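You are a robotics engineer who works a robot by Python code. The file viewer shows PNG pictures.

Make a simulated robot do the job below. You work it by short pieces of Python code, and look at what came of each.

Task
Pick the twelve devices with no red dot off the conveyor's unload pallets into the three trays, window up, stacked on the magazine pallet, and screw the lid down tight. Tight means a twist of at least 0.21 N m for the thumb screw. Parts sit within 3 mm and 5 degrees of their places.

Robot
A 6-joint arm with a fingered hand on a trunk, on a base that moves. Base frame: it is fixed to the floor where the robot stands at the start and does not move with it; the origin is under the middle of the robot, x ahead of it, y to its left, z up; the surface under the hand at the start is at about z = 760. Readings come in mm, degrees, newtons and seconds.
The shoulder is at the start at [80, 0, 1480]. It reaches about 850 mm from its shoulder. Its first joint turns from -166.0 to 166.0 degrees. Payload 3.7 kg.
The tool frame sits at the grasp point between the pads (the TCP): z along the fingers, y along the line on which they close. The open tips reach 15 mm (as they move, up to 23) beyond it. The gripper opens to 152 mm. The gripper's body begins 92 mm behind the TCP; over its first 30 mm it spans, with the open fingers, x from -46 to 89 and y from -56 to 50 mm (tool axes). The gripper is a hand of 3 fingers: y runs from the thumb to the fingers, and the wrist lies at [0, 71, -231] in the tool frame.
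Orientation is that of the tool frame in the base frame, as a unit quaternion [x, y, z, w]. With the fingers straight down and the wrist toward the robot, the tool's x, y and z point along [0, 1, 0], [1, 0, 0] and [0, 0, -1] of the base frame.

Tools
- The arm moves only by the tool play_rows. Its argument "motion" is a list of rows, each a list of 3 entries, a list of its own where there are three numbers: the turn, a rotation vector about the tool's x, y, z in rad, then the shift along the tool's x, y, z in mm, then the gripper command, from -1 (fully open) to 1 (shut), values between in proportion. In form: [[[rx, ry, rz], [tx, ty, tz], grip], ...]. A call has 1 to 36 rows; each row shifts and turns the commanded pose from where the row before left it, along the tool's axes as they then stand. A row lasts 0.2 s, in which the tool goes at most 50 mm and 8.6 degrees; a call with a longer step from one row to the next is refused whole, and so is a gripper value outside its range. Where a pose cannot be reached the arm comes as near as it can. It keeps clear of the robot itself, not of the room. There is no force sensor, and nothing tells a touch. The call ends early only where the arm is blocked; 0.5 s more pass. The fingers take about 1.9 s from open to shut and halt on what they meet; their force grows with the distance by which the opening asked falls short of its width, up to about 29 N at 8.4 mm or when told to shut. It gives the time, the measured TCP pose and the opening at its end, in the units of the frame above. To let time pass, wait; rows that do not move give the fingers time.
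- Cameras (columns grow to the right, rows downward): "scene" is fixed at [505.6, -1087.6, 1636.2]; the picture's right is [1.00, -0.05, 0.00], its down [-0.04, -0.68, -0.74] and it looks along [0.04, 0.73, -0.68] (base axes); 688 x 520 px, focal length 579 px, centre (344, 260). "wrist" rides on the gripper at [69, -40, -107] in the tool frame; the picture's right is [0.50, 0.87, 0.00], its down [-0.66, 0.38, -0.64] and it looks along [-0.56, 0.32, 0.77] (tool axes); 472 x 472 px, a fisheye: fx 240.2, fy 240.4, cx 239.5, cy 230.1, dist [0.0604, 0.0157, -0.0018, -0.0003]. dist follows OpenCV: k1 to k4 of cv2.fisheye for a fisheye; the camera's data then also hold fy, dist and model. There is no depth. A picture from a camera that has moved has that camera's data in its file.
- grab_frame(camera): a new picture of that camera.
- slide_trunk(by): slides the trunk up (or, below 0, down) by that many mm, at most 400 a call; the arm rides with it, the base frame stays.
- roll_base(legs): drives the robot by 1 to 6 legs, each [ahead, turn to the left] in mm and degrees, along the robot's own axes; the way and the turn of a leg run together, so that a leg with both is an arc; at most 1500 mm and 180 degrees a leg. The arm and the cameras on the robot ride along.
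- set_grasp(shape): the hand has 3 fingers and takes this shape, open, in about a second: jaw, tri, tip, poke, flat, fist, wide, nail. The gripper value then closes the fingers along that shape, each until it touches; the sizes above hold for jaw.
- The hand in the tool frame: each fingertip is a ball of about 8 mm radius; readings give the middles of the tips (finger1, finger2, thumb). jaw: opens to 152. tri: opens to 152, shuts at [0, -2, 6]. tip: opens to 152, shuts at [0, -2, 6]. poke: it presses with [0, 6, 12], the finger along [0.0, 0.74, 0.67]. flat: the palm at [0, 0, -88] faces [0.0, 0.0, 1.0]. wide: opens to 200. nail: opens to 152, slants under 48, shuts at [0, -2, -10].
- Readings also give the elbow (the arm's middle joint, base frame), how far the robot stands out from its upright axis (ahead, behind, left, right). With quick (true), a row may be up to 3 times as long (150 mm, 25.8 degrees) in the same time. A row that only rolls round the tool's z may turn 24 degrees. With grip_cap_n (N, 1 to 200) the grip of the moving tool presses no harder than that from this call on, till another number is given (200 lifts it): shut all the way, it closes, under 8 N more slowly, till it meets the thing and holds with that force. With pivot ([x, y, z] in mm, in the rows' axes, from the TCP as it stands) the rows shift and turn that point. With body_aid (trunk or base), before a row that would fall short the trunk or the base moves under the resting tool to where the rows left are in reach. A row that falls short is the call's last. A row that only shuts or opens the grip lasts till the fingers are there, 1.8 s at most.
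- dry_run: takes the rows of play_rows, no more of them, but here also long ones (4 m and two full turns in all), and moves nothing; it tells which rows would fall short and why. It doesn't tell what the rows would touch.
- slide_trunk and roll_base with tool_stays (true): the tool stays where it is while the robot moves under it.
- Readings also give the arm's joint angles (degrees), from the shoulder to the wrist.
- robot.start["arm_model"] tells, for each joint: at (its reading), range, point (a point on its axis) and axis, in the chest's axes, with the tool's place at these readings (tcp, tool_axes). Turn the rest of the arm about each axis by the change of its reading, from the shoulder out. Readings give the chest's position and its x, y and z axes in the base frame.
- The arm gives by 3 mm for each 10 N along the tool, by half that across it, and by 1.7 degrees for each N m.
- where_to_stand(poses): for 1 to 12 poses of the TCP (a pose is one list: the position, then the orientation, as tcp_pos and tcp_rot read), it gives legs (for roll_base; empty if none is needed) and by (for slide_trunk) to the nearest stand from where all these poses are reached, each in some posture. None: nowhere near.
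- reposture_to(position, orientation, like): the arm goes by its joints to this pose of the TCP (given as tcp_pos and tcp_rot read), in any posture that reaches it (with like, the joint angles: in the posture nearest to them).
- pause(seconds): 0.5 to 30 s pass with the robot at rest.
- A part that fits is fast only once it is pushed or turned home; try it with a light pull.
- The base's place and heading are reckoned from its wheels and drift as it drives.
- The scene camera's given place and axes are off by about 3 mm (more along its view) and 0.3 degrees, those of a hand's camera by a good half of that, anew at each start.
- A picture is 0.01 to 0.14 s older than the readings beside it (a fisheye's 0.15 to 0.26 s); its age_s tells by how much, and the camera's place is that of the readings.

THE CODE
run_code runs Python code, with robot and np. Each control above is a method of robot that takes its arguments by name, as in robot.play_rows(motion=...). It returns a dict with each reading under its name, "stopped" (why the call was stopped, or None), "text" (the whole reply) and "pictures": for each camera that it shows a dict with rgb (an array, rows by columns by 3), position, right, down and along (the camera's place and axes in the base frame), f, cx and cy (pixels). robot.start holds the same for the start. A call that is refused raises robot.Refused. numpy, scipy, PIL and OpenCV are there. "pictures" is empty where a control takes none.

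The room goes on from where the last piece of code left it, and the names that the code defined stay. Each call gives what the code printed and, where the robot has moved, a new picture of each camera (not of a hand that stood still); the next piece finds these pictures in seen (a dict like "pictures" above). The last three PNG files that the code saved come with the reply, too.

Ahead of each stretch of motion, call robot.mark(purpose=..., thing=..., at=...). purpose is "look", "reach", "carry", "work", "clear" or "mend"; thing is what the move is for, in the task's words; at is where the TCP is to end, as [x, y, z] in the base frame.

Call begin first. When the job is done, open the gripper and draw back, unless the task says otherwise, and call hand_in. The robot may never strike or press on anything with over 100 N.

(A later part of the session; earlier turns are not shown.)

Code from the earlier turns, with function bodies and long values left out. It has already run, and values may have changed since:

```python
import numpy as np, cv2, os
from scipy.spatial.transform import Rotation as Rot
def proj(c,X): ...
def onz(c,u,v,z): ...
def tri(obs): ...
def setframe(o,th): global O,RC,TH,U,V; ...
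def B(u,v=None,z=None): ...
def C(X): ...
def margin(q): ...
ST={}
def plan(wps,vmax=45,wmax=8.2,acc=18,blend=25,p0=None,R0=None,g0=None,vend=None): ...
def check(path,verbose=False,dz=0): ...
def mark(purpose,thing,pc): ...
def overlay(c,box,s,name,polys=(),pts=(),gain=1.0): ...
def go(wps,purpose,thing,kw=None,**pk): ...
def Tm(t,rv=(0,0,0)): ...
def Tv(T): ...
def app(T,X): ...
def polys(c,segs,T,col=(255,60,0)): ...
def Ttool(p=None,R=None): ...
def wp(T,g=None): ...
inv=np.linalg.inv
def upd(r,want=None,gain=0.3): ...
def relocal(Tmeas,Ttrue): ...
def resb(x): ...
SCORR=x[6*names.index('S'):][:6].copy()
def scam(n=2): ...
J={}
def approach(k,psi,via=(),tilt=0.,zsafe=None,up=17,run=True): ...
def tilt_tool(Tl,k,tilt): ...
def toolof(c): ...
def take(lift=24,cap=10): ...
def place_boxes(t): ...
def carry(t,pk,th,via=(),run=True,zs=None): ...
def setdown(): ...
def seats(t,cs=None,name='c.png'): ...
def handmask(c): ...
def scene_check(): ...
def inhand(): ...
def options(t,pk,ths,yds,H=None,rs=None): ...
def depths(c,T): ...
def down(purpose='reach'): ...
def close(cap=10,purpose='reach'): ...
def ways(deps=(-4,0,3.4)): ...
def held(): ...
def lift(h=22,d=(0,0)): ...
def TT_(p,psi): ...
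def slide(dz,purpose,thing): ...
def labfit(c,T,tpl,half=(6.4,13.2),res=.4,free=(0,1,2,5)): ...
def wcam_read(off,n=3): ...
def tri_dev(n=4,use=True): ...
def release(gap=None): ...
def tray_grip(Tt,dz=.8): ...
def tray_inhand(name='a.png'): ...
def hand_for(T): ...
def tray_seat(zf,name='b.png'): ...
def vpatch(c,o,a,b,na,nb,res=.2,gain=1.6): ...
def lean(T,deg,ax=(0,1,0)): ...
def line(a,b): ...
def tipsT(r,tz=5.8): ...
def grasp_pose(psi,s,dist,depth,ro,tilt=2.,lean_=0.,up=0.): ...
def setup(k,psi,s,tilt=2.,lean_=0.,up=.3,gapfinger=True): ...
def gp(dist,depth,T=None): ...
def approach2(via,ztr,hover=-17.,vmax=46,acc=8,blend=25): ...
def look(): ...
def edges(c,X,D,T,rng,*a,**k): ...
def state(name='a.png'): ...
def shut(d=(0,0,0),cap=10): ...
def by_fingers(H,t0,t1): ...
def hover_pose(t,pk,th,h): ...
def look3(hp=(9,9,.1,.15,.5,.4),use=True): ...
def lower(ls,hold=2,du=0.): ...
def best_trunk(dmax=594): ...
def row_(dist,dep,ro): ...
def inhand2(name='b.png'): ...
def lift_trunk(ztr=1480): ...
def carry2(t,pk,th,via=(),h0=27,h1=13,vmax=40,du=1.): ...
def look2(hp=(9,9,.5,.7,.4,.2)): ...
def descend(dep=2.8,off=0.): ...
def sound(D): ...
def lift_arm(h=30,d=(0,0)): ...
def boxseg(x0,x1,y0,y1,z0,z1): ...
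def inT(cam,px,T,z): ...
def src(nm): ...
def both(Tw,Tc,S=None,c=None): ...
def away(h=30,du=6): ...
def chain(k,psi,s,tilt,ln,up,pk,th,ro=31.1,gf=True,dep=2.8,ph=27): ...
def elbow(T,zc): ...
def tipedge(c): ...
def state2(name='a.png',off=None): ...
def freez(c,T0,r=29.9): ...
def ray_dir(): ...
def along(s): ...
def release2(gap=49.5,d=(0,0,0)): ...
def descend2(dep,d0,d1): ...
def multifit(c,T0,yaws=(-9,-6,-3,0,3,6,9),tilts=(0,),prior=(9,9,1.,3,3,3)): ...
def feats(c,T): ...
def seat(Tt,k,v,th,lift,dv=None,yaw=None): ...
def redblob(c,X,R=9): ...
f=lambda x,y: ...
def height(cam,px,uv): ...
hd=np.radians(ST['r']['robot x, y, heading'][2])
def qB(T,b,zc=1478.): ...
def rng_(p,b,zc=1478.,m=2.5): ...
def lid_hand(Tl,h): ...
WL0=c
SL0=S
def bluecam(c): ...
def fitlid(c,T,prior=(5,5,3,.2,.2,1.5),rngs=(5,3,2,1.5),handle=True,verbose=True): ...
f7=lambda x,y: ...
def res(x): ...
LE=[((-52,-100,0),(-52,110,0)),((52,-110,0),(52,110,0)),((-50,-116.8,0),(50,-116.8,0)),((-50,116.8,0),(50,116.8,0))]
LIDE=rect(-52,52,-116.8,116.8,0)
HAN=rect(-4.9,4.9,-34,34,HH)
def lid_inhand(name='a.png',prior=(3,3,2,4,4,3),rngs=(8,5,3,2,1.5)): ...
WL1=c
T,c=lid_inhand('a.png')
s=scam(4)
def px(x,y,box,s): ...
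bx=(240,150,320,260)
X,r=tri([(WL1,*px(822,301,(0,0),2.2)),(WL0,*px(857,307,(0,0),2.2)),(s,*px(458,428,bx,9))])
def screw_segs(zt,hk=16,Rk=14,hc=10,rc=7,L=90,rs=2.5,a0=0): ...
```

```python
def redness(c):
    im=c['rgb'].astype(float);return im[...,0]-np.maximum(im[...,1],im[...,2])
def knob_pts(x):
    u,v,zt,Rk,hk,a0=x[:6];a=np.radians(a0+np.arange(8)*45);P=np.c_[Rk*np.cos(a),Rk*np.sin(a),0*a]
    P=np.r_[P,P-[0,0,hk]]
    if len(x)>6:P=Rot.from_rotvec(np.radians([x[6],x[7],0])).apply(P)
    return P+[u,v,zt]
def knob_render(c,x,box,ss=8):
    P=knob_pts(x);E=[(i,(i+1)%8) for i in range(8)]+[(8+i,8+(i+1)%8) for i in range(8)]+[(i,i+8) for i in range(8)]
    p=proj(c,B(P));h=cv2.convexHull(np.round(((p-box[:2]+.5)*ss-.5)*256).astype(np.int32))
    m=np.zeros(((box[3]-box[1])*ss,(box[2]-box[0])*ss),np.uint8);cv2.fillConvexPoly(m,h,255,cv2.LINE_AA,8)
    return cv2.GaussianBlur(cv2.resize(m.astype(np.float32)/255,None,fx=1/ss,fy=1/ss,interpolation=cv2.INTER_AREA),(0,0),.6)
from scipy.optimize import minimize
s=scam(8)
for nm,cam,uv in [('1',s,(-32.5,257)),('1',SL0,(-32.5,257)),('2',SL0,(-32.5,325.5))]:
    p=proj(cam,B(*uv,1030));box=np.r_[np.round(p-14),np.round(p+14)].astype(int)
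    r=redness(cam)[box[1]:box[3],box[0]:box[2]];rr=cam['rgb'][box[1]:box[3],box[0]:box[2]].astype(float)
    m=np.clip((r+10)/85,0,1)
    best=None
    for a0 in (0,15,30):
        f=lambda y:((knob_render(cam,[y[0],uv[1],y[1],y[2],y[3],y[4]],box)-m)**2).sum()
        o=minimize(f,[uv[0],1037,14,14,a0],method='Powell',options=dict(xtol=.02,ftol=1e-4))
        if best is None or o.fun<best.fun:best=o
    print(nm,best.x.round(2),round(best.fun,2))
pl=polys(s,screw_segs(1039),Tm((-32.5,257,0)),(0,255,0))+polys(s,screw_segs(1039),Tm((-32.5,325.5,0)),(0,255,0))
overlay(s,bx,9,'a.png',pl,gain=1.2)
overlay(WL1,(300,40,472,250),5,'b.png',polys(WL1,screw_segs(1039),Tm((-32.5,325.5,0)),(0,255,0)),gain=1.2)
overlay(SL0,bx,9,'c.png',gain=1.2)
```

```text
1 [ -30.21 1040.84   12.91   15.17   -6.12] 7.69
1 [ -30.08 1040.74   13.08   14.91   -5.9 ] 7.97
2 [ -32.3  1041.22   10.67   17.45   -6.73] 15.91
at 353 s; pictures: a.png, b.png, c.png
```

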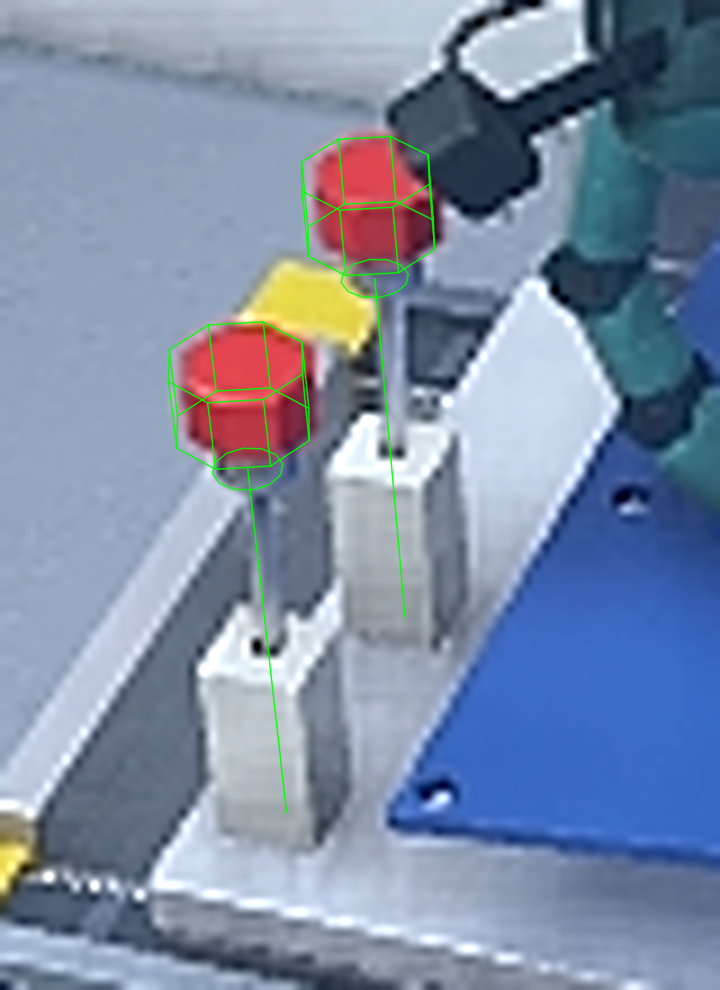

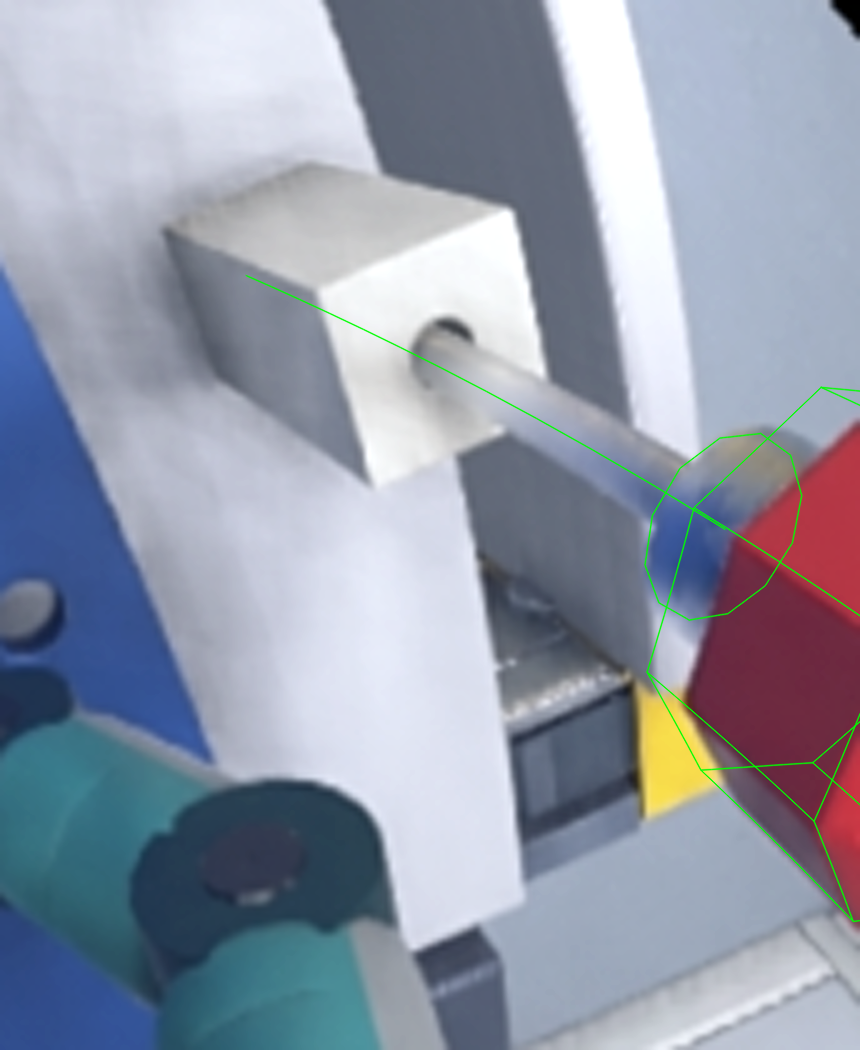

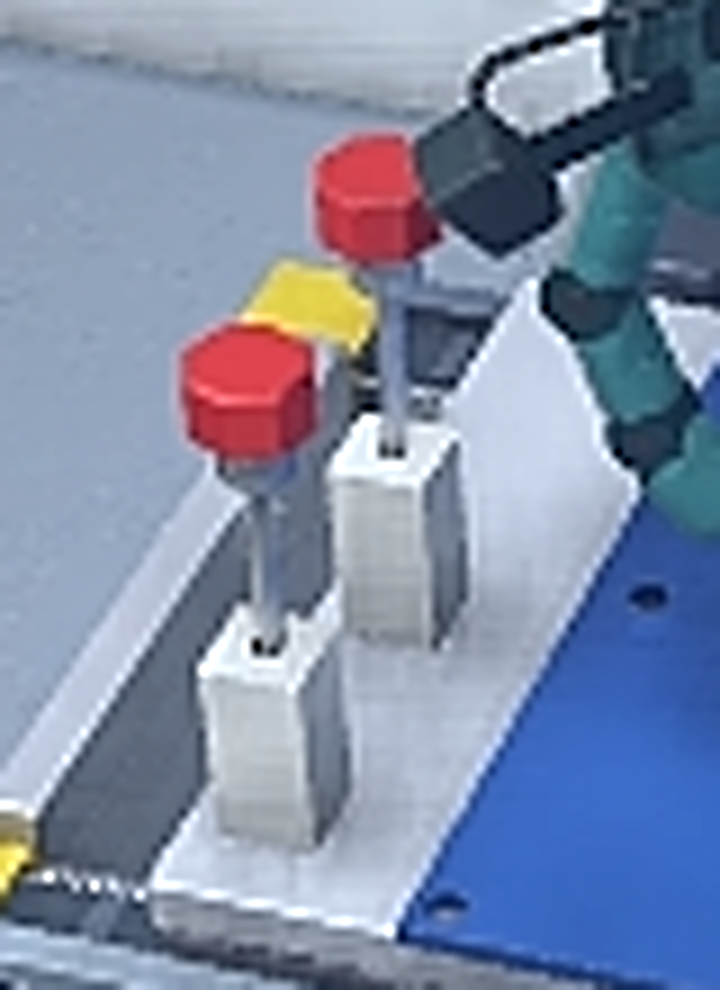

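```python
def rngs_(p,b,zc=1478.,m=2.5,dv=0):
    ok=[]
    for ps in range(-180,250,2):
        q,d=qB(TT_(np.array(p)-[0,dv,0],ps),b,zc)
        ok.append(q is not None and d<=599 and margin(q)>=m)
    ok=np.array(ok);ps=np.arange(-180,250,2);out=[];i=0
    while i<len(ok):
        if ok[i]:
            j=i
            while j+1<len(ok) and ok[j+1]:j+=1
            out.append((int(ps[i]),int(ps[j])));i=j+1
        else:i+=1
    return out
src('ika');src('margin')
for b in (180,210,240,270,300,330):
    for zc in (1478,1430,1380):
        print(b,zc,rngs_((-38,0,1030),b,zc),rngs_((38,0,1030),b,zc))
```

```text
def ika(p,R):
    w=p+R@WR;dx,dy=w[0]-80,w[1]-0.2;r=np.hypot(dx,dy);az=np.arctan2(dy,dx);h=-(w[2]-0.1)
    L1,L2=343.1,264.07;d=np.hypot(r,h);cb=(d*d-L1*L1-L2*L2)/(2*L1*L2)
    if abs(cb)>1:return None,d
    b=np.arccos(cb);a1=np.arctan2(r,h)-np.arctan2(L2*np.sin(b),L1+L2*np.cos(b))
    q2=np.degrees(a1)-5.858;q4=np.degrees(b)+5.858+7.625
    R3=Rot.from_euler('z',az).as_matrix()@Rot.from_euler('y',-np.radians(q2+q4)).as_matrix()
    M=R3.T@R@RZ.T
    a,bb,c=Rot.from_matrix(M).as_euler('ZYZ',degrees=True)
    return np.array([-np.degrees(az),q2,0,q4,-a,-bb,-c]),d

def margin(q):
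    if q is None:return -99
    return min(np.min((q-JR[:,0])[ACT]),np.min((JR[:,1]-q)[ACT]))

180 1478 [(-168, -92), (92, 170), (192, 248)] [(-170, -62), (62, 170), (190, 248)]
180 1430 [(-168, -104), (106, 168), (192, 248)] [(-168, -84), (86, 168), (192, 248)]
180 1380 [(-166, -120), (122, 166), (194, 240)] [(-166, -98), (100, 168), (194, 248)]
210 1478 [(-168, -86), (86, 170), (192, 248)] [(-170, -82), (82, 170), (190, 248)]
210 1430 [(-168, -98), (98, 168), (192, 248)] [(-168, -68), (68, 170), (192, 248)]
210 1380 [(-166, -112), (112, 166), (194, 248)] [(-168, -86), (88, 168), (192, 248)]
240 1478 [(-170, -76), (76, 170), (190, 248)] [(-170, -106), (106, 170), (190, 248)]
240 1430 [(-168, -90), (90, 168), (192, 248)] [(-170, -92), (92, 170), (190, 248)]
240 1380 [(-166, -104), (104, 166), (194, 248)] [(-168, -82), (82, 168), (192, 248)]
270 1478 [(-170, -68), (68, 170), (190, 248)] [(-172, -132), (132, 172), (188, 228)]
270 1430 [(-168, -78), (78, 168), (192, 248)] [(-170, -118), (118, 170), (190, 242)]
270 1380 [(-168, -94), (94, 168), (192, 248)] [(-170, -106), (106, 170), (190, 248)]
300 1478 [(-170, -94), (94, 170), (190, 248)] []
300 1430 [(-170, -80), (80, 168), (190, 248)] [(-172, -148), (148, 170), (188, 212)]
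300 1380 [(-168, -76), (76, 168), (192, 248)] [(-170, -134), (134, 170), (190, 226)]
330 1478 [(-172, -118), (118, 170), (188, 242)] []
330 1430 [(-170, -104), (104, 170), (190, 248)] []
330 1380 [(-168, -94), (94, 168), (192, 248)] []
at 353 s; pictures: none, as the robot has not moved
```

```python
b=200
for z in (1014.5,1040):
    H=hand_for(Tm((0,0,z)));q,d=qB(H,b);print(z,H[:3,3].round(1),q.round(1),round(d),margin(q))
for p in [(-38,0,1035),(38,0,1035),(-38,0,1140),(38,0,1140),(-30,257,1035),(-30,257,1095),(-30,326,1035),(-30,326,1095)]:print(p,rng_(p,b))
hu=np.array([np.cos(hd),np.sin(hd),0]);hc=RC.T@hu;print('heading in conv',hc)
Lend=Tm(np.array([0,0,1040.])+b*hc)
W=[wp(hand_for(Tm((125,285,1000),(-1,-2.3,1.2)))),wp(hand_for(Lend))]
path=plan(W,vmax=40,acc=10,blend=50);print(check(path))
for p,R,g in path:print(Tv(Ttool(p,R)@J['HT']))
```

```text
1014.5 [   7.4   -0.4 1029.5] [  -8.7   36.2    0.    70.3  -34.1  -93.6 -118.7] 535 21.37416895430013
1040 [   7.4   -0.4 1055. ] [  -8.7   37.2    0.    74.1  -34.4  -97.6 -121.4] 526 17.431318194802742
(-38, 0, 1035) (89, 170)
(38, 0, 1035) (71, 170)
(-38, 0, 1140) (119, 166)
(38, 0, 1140) (95, 168)
(-30, 257, 1035) (100, 199)
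(-30, 257, 1095) (110, 198)
(-30, 326, 1035) (136, 206)
(-30, 326, 1095) (121, 205)
heading in conv [ 1.   -0.04  0.  ]
[13, 13, 13, 13, 12, 11, 11, 11, 12, 13, 15, 16, 17, 18]
[ 58.72 336.05 963.73  -2.07  -4.5    2.28]
[ 72.04 325.79 971.02  -1.86  -4.06   2.06]
[ 91.99 310.35 981.93  -1.53  -3.4    1.73]
[114.59 286.46 994.31  -1.1   -2.51   1.3 ]
[ 130.77  257.04 1003.07   -0.91   -2.09    1.09]
[ 140.97  222.62 1008.53   -0.79   -1.81    0.94]
[ 150.03  187.24 1013.37   -0.67   -1.53    0.8 ]
[ 159.09  151.87 1018.21   -0.54   -1.25    0.65]
[ 168.15  116.49 1023.05   -0.42   -0.97    0.51]
[ 177.21   81.11 1027.9    -0.3    -0.7     0.36]
[ 186.27   45.74 1032.74   -0.18   -0.42    0.22]
[ 193.07   19.2  1036.37   -0.09   -0.21    0.11]
[ 197.6     1.52 1038.79   -0.03   -0.07    0.04]
[ 199.87   -7.33 1040.     -0.     -0.     -0.  ]
at 353 s; pictures: none, as the robot has not moved
```

```python
r=go(W,'carry','lid',kw=dict(gain=0),vmax=40,acc=10,blend=50)
T,c=lid_inhand('a.png')
s=scam(4);Ts=fitlid(s,T,prior=(5,5,.5,.3,.3,1.5));print(Tv(T),Tv(Ts))
overlay(s,(120,200,480,480),3,'b.png',polys(s,LIDE+HAN,T))
```

```text
margins [13, 13, 13, 13, 12, 11, 11, 11, 12, 13, 15, 16, 17, 18]
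t 355.8  tcp [ 206.15   -5.61 1052.6 ] est [ 207.29   -7.71 1054.96] psi 117.1 tilt [-4.36  1.97] gap 19.3 r [18.1  8.9  8.3] tz [5.9 1.7 0.8] chest 1478.5
  err [-1.14  2.1  -2.36]
  lid n 120 med 0.12 {0: (39, -0.0), 1: (40, -0.1), 2: (19, -0.0), 3: (22, 0.0)} holes [([-38.0, 0.0], [-0.2, 0.1]), ([45.0, -108.0], [-1.4, 1.5])] -> [ 199.78   -7.09 1039.85   -0.2    -0.76    0.11]
  change [-0.09  0.24 -0.15 -0.2  -0.76  0.11] tips [[-10.9, 0.1, 10.9], [12.5, 6.8, 13.2], [11.7, -7.8, 13.5]]
  lid n 166 med 0.13 {0: (54, 0.1), 1: (73, -0.0), 2: (33, -0.1), 3: (6, 0.2)} holes [([-38.0, 0.0], [-0.2, 0.4]), ([38.0, 0.0], [1.3, 1.2]), ([45.0, -108.0], [0.4, 1.5]), ([-45.0, -108.0], [-1.2, 1.1])] -> [ 200.2    -8.52 1040.01    0.28   -0.63   -0.75]
[ 199.78   -7.09 1039.85   -0.2    -0.76    0.11] [ 200.2    -8.52 1040.01    0.28   -0.63   -0.75]
at 356 s; pictures: scene, wrist, a.png, b.png
```

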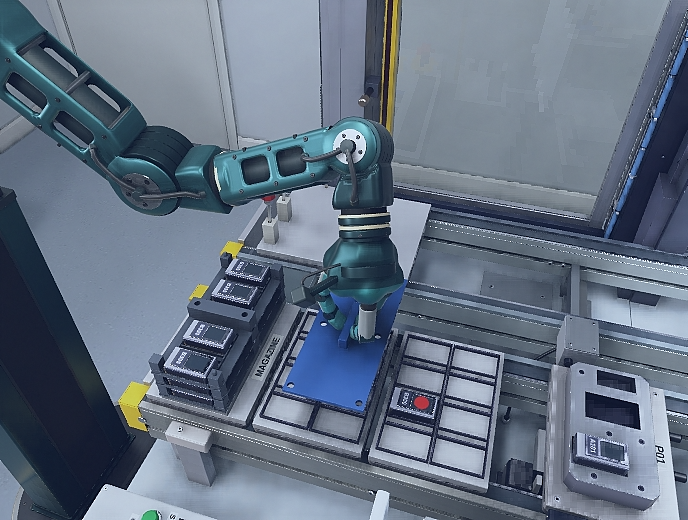

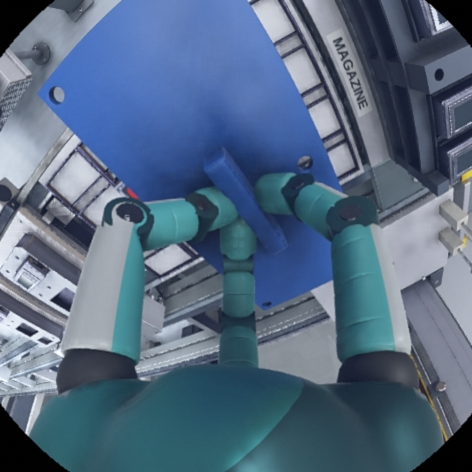

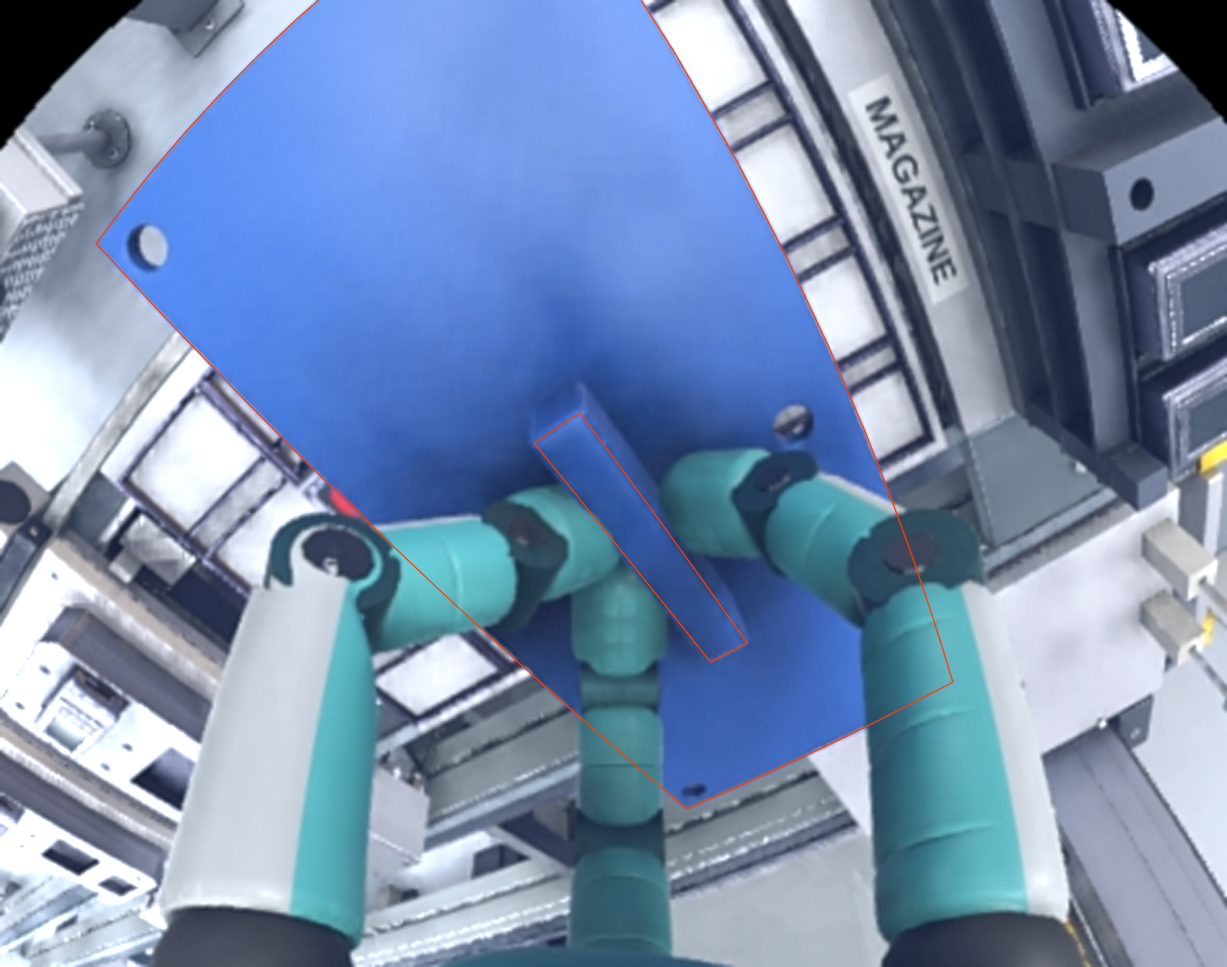

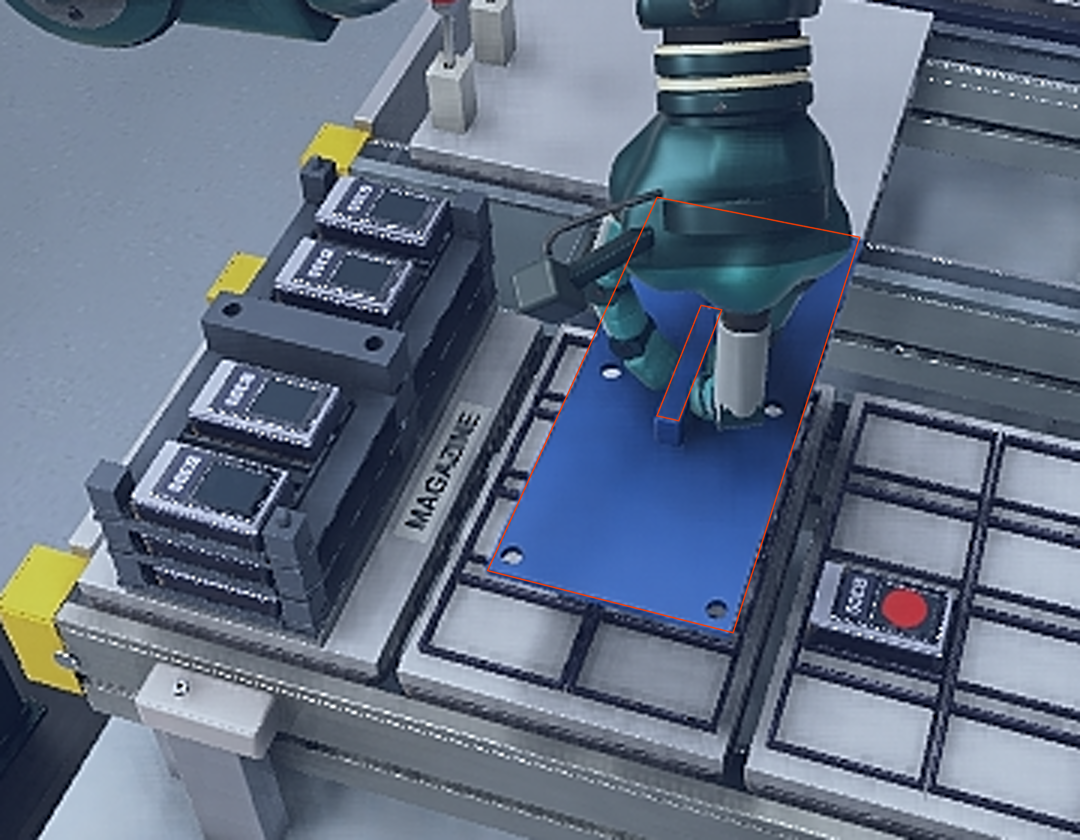

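```python
S_pre=scam(8);W_pre=c;T_pre=Ttool();r_pre=ST['r']
mark('carry','lid',tuple(Ttool()[:3,3]-b*hc))
r=robot.roll_base(legs=[[-200,0]]);print(r['text'])
off=inv(Ttool(ST['pm'],ST['Rm']))@Ttool()
upd(r);print(Tv(Ttool(ST['pm'],ST['Rm'])))
Te=Tm(-b*hc)@T_pre;ST['p']=B(Te[:3,3]);ST['R']=RC@Te[:3,:3]
T,c=lid_inhand('a.png')
s=scam(6);Ts=fitlid(s,T,prior=(8,8,.5,.3,.3,2),rngs=(8,5,3,2,1.5));print(Tv(T),Tv(Ts))
overlay(s,(120,200,360,440),4.5,'b.png',polys(s,LIDE+HAN,Ts))
```

```text
time_s: 357.9
tcp_pos: [366.1, -506.7, 1053.8]
tcp_rot: [-0.063, 0.997, 0.031, -0.027]
finger_gap: 19.3
shape: jaw
fingertips: [[15.8, 8.9, 5.9], [-7.8, 4.3, 1.7], [-0.3, -8.3, 0.8]]
joint angles: [-9.3, 36.9, 0.0, 74.2, -35.0, -97.7, -120.4]
elbow: [123.9, -390.0, 1228.3]
trunk travel left (down, up): [-839.0, 1.0]
robot x, y, heading: [-177.9, -305.8, -22.3]
stands out: [638.0, 268.0, 304.0, 304.0]
chest position: [-180.9, -305.1, 1479.1]
chest axes: [[0.9244, -0.3815, 0.0022], [0.3815, 0.9244, 0.0], [-0.002, 0.0009, 1.0]]
[   2.4     1.   1053.8    41.5  -171.32   -4.56]
  lid n 119 med 0.12 {0: (38, -0.0), 1: (40, 0.0), 2: (19, 0.1), 3: (22, 0.0)} holes [([-38.0, 0.0], [-0.1, 0.3]), ([45.0, -108.0], [-1.5, 1.5])] -> [  -0.01    0.23 1039.97   -0.24   -0.48    0.1 ]
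  change [ 0.08 -0.01  0.12 -0.04  0.28 -0.01] tips [[-11.0, 0.1, 10.7], [12.3, 6.8, 13.1], [11.6, -7.8, 13.4]]
  lid n 178 med 0.13 {0: (54, 0.1), 1: (73, -0.0), 2: (33, -0.1), 3: (18, -0.0)} holes [([-38.0, 0.0], [-0.3, 0.2]), ([38.0, 0.0], [0.4, 1.3]), ([45.0, -108.0], [0.0, 1.7]), ([-45.0, -108.0], [-1.0, 0.8])] -> [  -5.09    0.54 1040.68    0.46   -0.35   -1.18]
[  -0.01    0.23 1039.97   -0.24   -0.48    0.1 ] [  -5.09    0.54 1040.68    0.46   -0.35   -1.18]
at 358 s; pictures: scene, wrist, a.png, b.png
```

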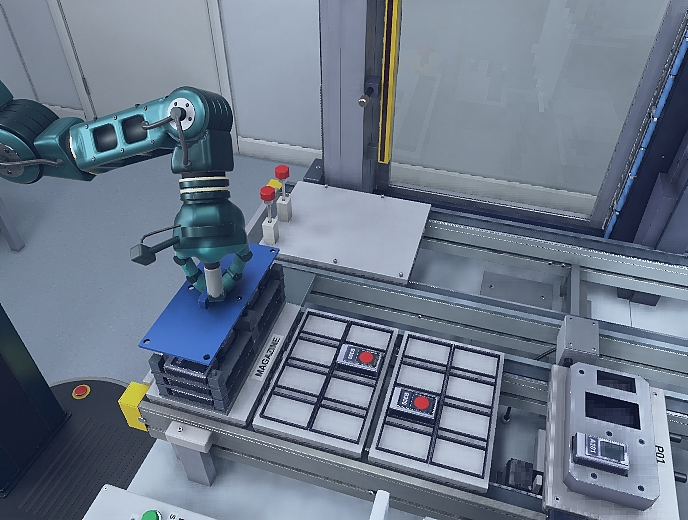

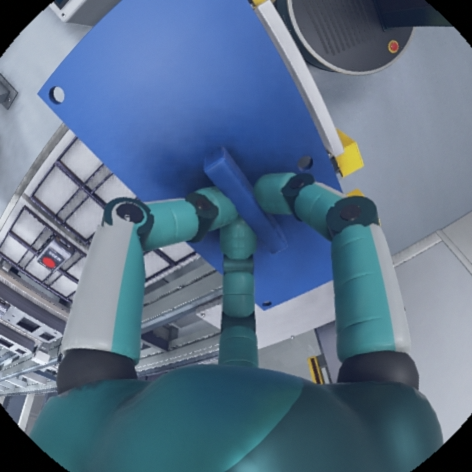

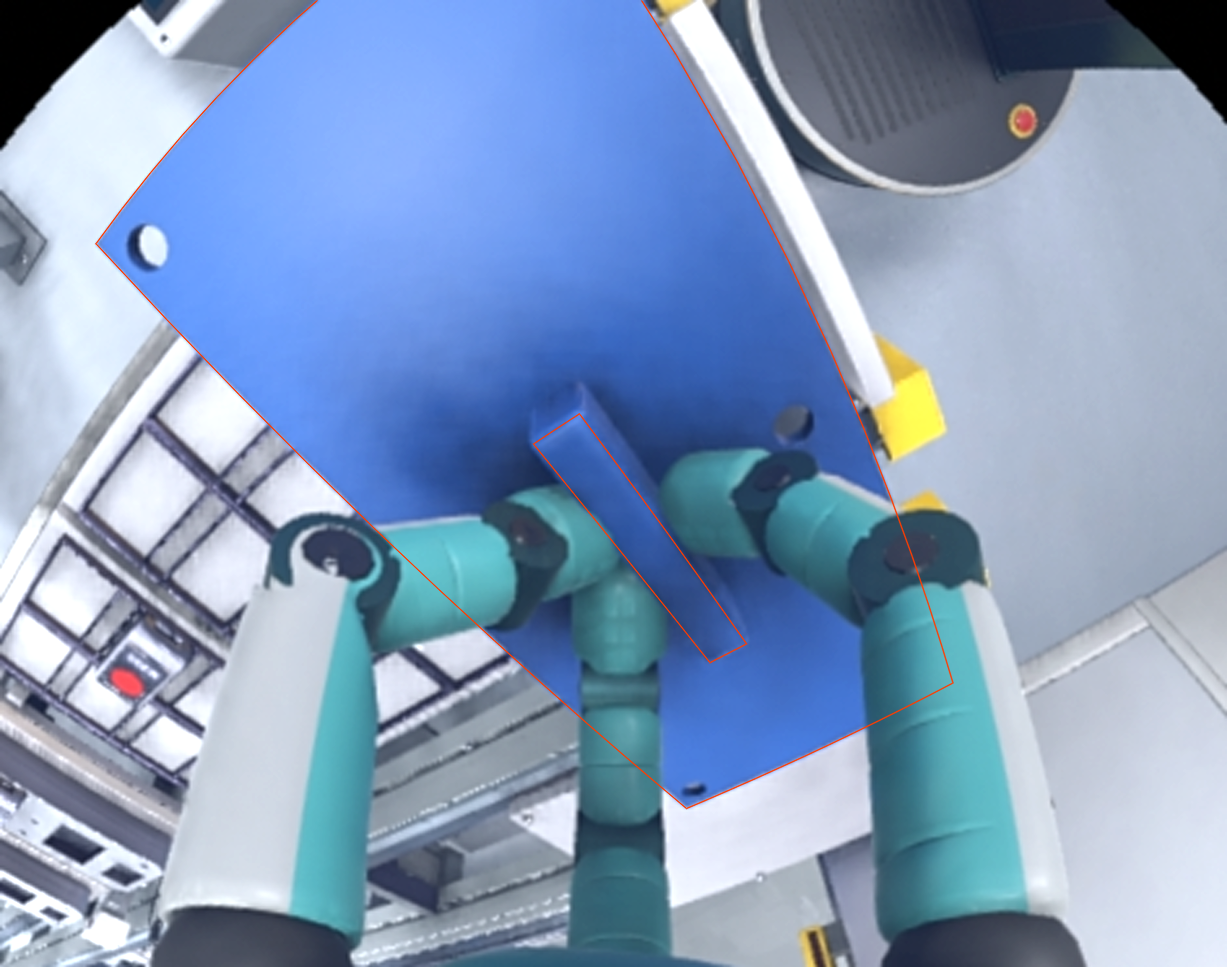

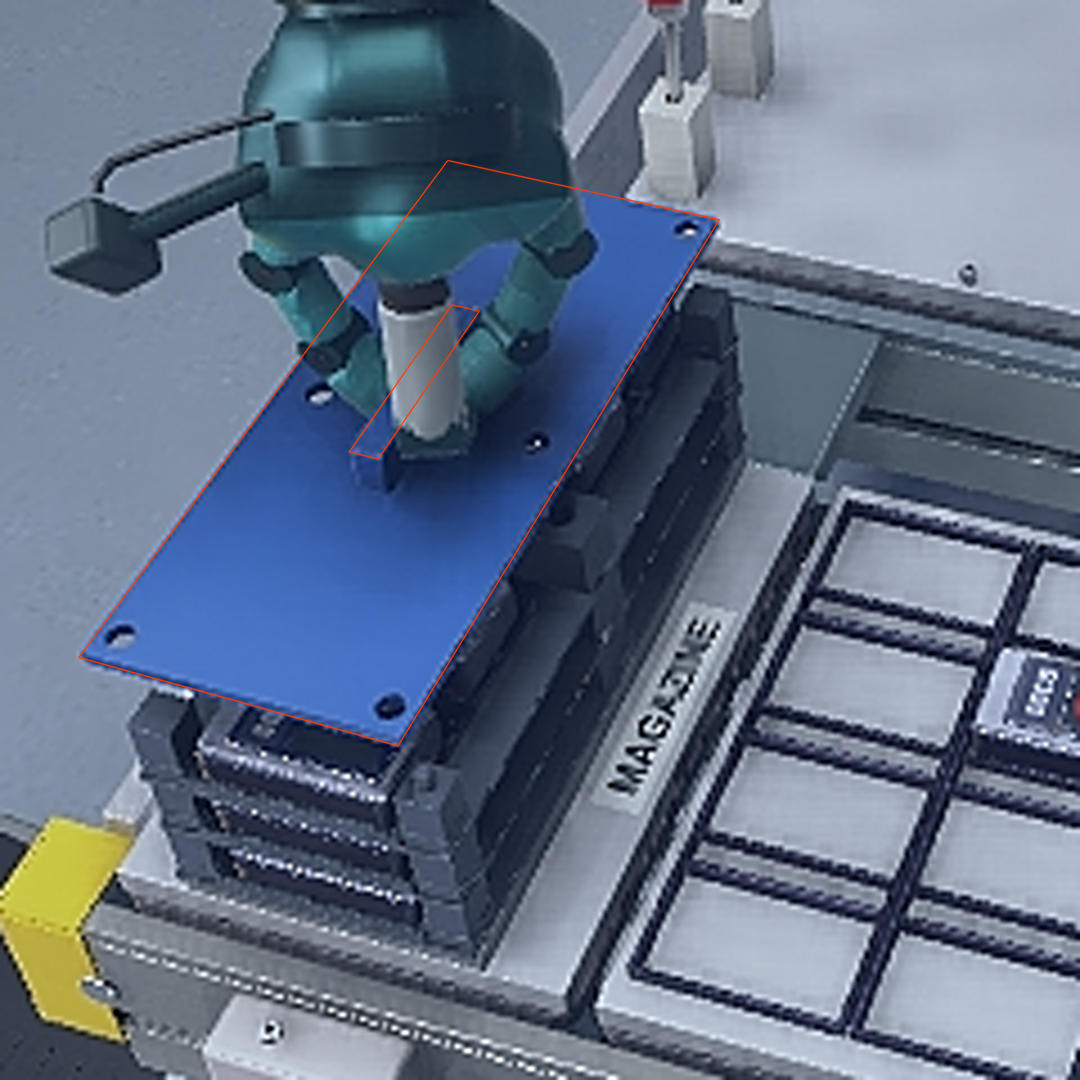

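```python
print(LE)
LEtop=list(LE)
def fitlid_scene(s,T,prior=(8,8,.5,.3,.3,2),rngs=(5,3,2,1.5),**k):
    global LE
    LE=[]
    for a_,b_ in [sg[:2] for sg in LEtop]:
        m=(np.array(a_)+b_)/2;dz=-4 if (m[0]>40 or m[1]<-100) else 0
        LE.append((np.array(a_)+[0,0,dz],np.array(b_)+[0,0,dz]))
    try:return fitlid(s,T,prior=prior,rngs=rngs,**k)
    finally:LE=list(LEtop)
Ts=fitlid_scene(s,T);Ts2=fitlid_scene(s,T,prior=(8,8,5,2,2,2))
Tp=fitlid_scene(S_pre,T_pre@J['HT'])
def ring(c,X,r,col=(0,255,0)):
    a=np.linspace(0,6.3,30);return (proj(c,B(np.array(X)+np.c_[r*np.cos(a),r*np.sin(a),0*a])),col)
T3=Tm((.24,-.17,1010.5))
posts=[ring(S_pre,app(T3,p),2.5) for p in [(45,-108,7),(-45,108,7),(45,-108,0),(-45,108,0)]]+[ring(S_pre,app(T3,p),4) for p in [(38,0,0),(-38,0,0)]]
overlay(S_pre,(140,335,240,405),10,'a.png',posts,gain=2)
overlay(S_pre,(180,245,295,330),9,'b.png',posts,gain=2)
overlay(s,(130,240,290,400),6.5,'c.png',polys(s,LIDE,Ts)+[ring(s,app(Ts,p),4.2) for p in [(38,0,0),(-38,0,0),(45,108,0),(45,-108,0),(-45,-108,0)]],gain=1.5)
```

```text
[((-52, -100, 0), (-52, 110, 0)), ((52, -110, 0), (52, 110, 0)), ((-50, -116.8, 0), (50, -116.8, 0)), ((-50, 116.8, 0), (50, 116.8, 0))]
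  lid n 177 med 0.13 {0: (54, -0.1), 1: (73, 0.1), 2: (33, 0.0), 3: (17, -0.1)} holes [([-38.0, 0.0], [-0.6, -0.0]), ([38.0, 0.0], [0.0, -0.0]), ([45.0, -108.0], [-0.1, -0.5]), ([-45.0, -108.0], [-0.9, -0.1])] -> [  -6.77    2.56 1039.76   -0.23   -1.66   -0.84]
  lid n 177 med 0.12 {0: (54, 0.0), 1: (73, 0.1), 2: (33, -0.0), 3: (17, -0.1)} holes [([-38.0, 0.0], [-0.4, -0.1]), ([38.0, 0.0], [-0.1, 0.2]), ([45.0, -108.0], [-0.2, -0.3]), ([-45.0, -108.0], [-0.6, -0.2])] -> [  -8.48    4.98 1036.74    0.14   -1.37   -1.03]
  lid n 167 med 0.13 {0: (54, -0.1), 1: (73, 0.1), 2: (33, 0.1), 3: (7, 0.0)} holes [([-38.0, 0.0], [-0.1, -0.4]), ([38.0, 0.0], [1.0, 0.1]), ([45.0, -108.0], [0.6, -0.3]), ([-45.0, -108.0], [-0.8, -0.3])] -> [ 199.58   -6.2  1039.02   -0.21   -0.76   -0.61]
at 358 s; pictures: a.png, b.png, c.png
```

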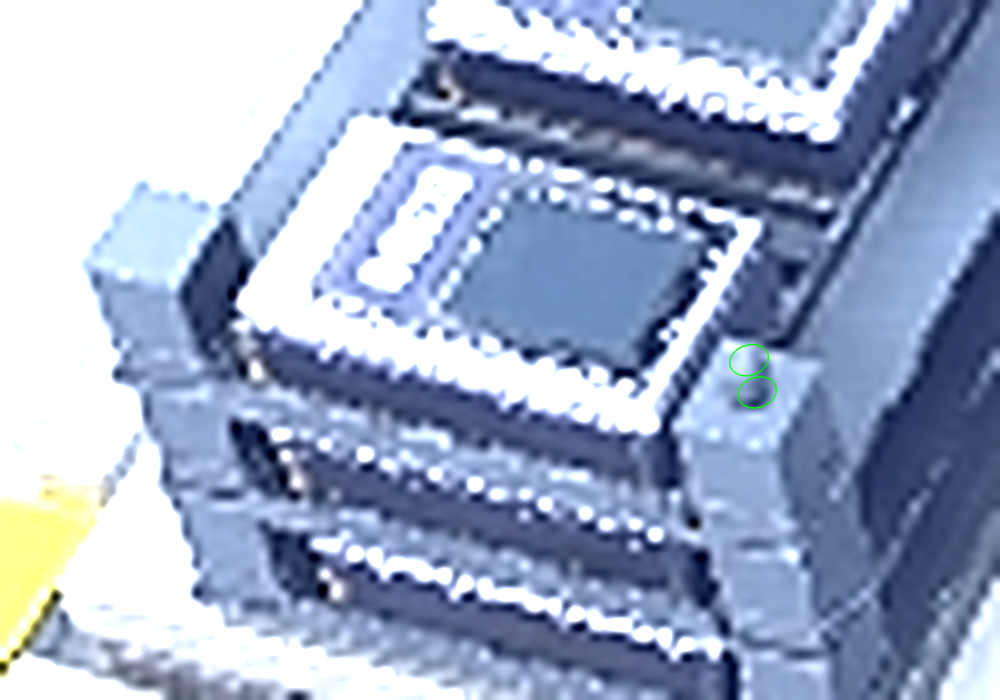

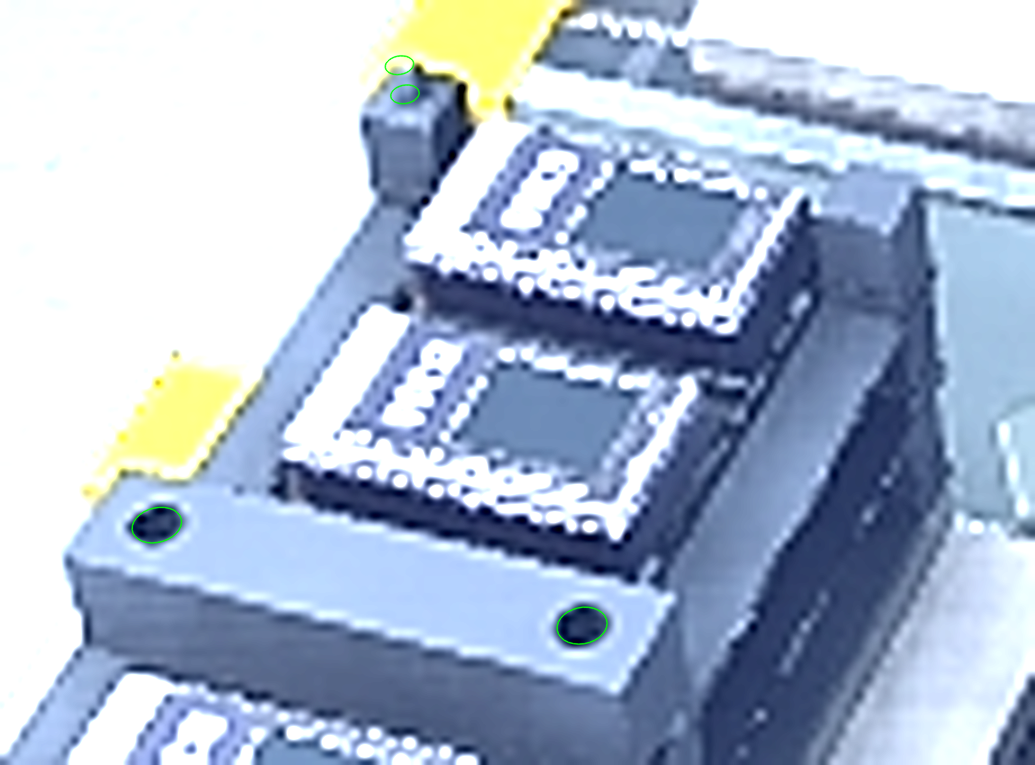

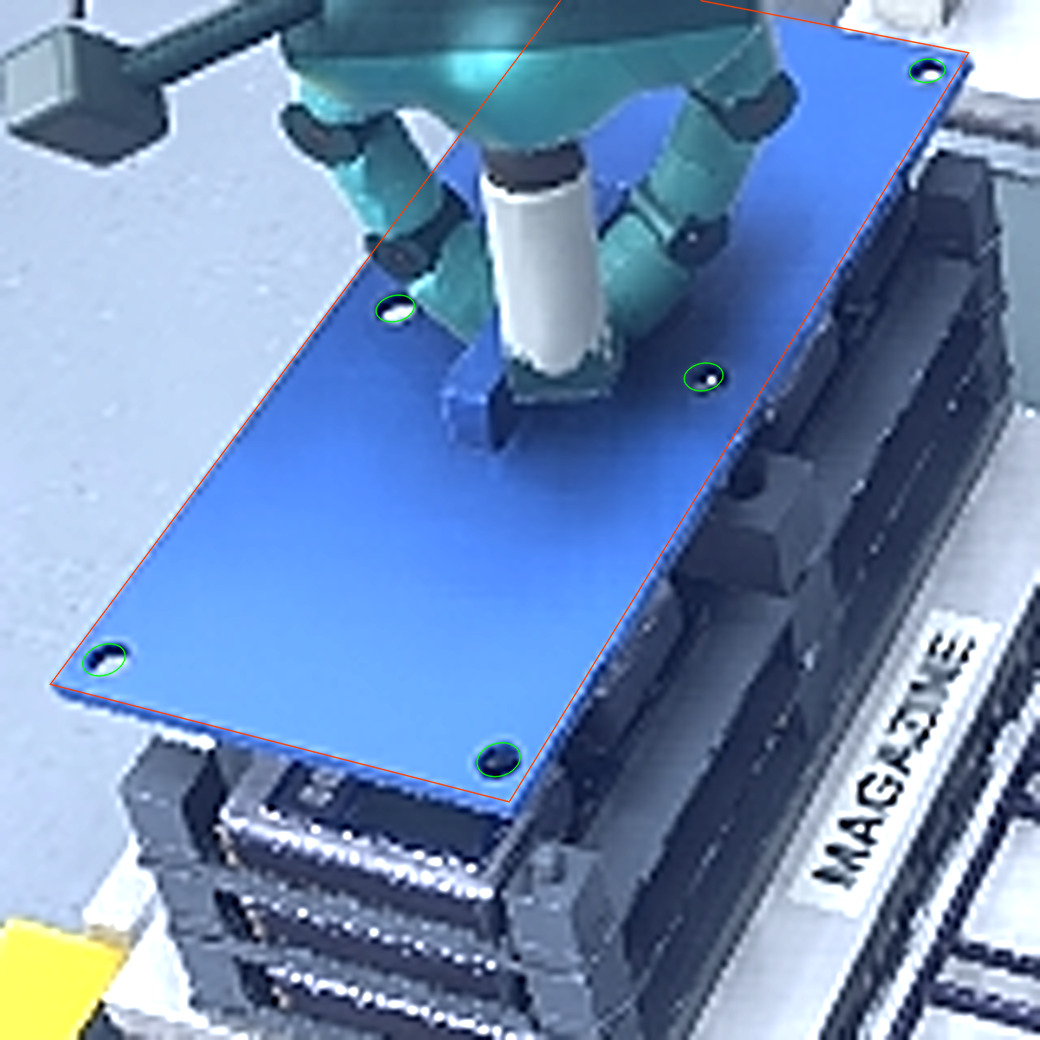

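```python
Ttrue=Tm((-6.4,2.2,1040.0),(-.25,-.9,-.8));relocal(T,Ttrue)
print(Tv(Ttool()),Tv(Ttool(ST['pm'],ST['Rm'])))
H=hand_for(Tm((.24,-.17,1025)));H1=hand_for(Tm((.24,-.17,1032)))
r=go([wp(H1),wp(H)],'carry','lid',kw=dict(gain=0),vmax=8,acc=4,blend=5)
T,c=lid_inhand('a.png')
s=scam(8);Ts=fitlid_scene(s,T,prior=(8,8,.3,.2,.2,2));print(Tv(T),Tv(Ts))
pins=[(45,-108,7),(-45,108,7),(45,-108,0),(-45,108,0)]
overlay(s,(130,240,290,400),6.5,'c.png',polys(s,LIDE,Ts)+[ring(s,app(Ts,p),4.2) for p in [(38,0,0),(-38,0,0),(45,108,0),(45,-108,0),(-45,-108,0)]]+[ring(s,app(T3,p),2.2,(255,255,0)) for p in pins],gain=1.5)
overlay(c,(20,60,110,140),9,'b.png',[ring(c,app(T3,p),2.2,(255,255,0)) for p in pins]+[ring(c,app(T,(45,-108,0)),4.2)],gain=1.3)
```

```text
[   0.92    1.47 1055.04   41.07 -171.53   -5.02] [   2.4     1.   1053.8    41.5  -171.32   -4.56]
margins [18, 19, 20, 21]
t 359.1  tcp [  10.2     0.65 1038.2 ] est [   7.8    -0.86 1039.92] psi 117.4 tilt [-5.01  2.29] gap 19.3 r [18.1  8.9  8.3] tz [5.9 1.7 0.8] chest 1478.5
  err [ 2.39  1.5  -1.72]
  lid n 120 med 0.12 {0: (39, -0.1), 1: (40, -0.0), 2: (19, 0.1), 3: (22, -0.0)} holes [([-38.0, 0.0], [-0.5, 0.5]), ([45.0, -108.0], [-1.4, 1.4])] -> [   0.38   -0.22 1024.91    0.02    0.05    0.01]
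  change [ 0.14 -0.05 -0.09  0.02  0.05  0.01] tips [[-11.2, 0.1, 10.8], [12.2, 6.9, 13.2], [11.4, -7.8, 13.5]]
  lid n 172 med 0.13 {0: (49, -0.1), 1: (73, 0.1), 2: (33, 0.1), 3: (17, -0.2)} holes [([-38.0, 0.0], [-0.8, 0.1]), ([38.0, 0.0], [1.2, 0.5]), ([45.0, -108.0], [0.1, -0.7]), ([-45.0, -108.0], [-0.8, -0.0])] -> [   2.02   -1.21 1024.77   -0.08   -0.91   -0.21]
[   0.38   -0.22 1024.91    0.02    0.05    0.01] [   2.02   -1.21 1024.77   -0.08   -0.91   -0.21]
at 359 s; pictures: scene, wrist, a.png, c.png, b.png
```

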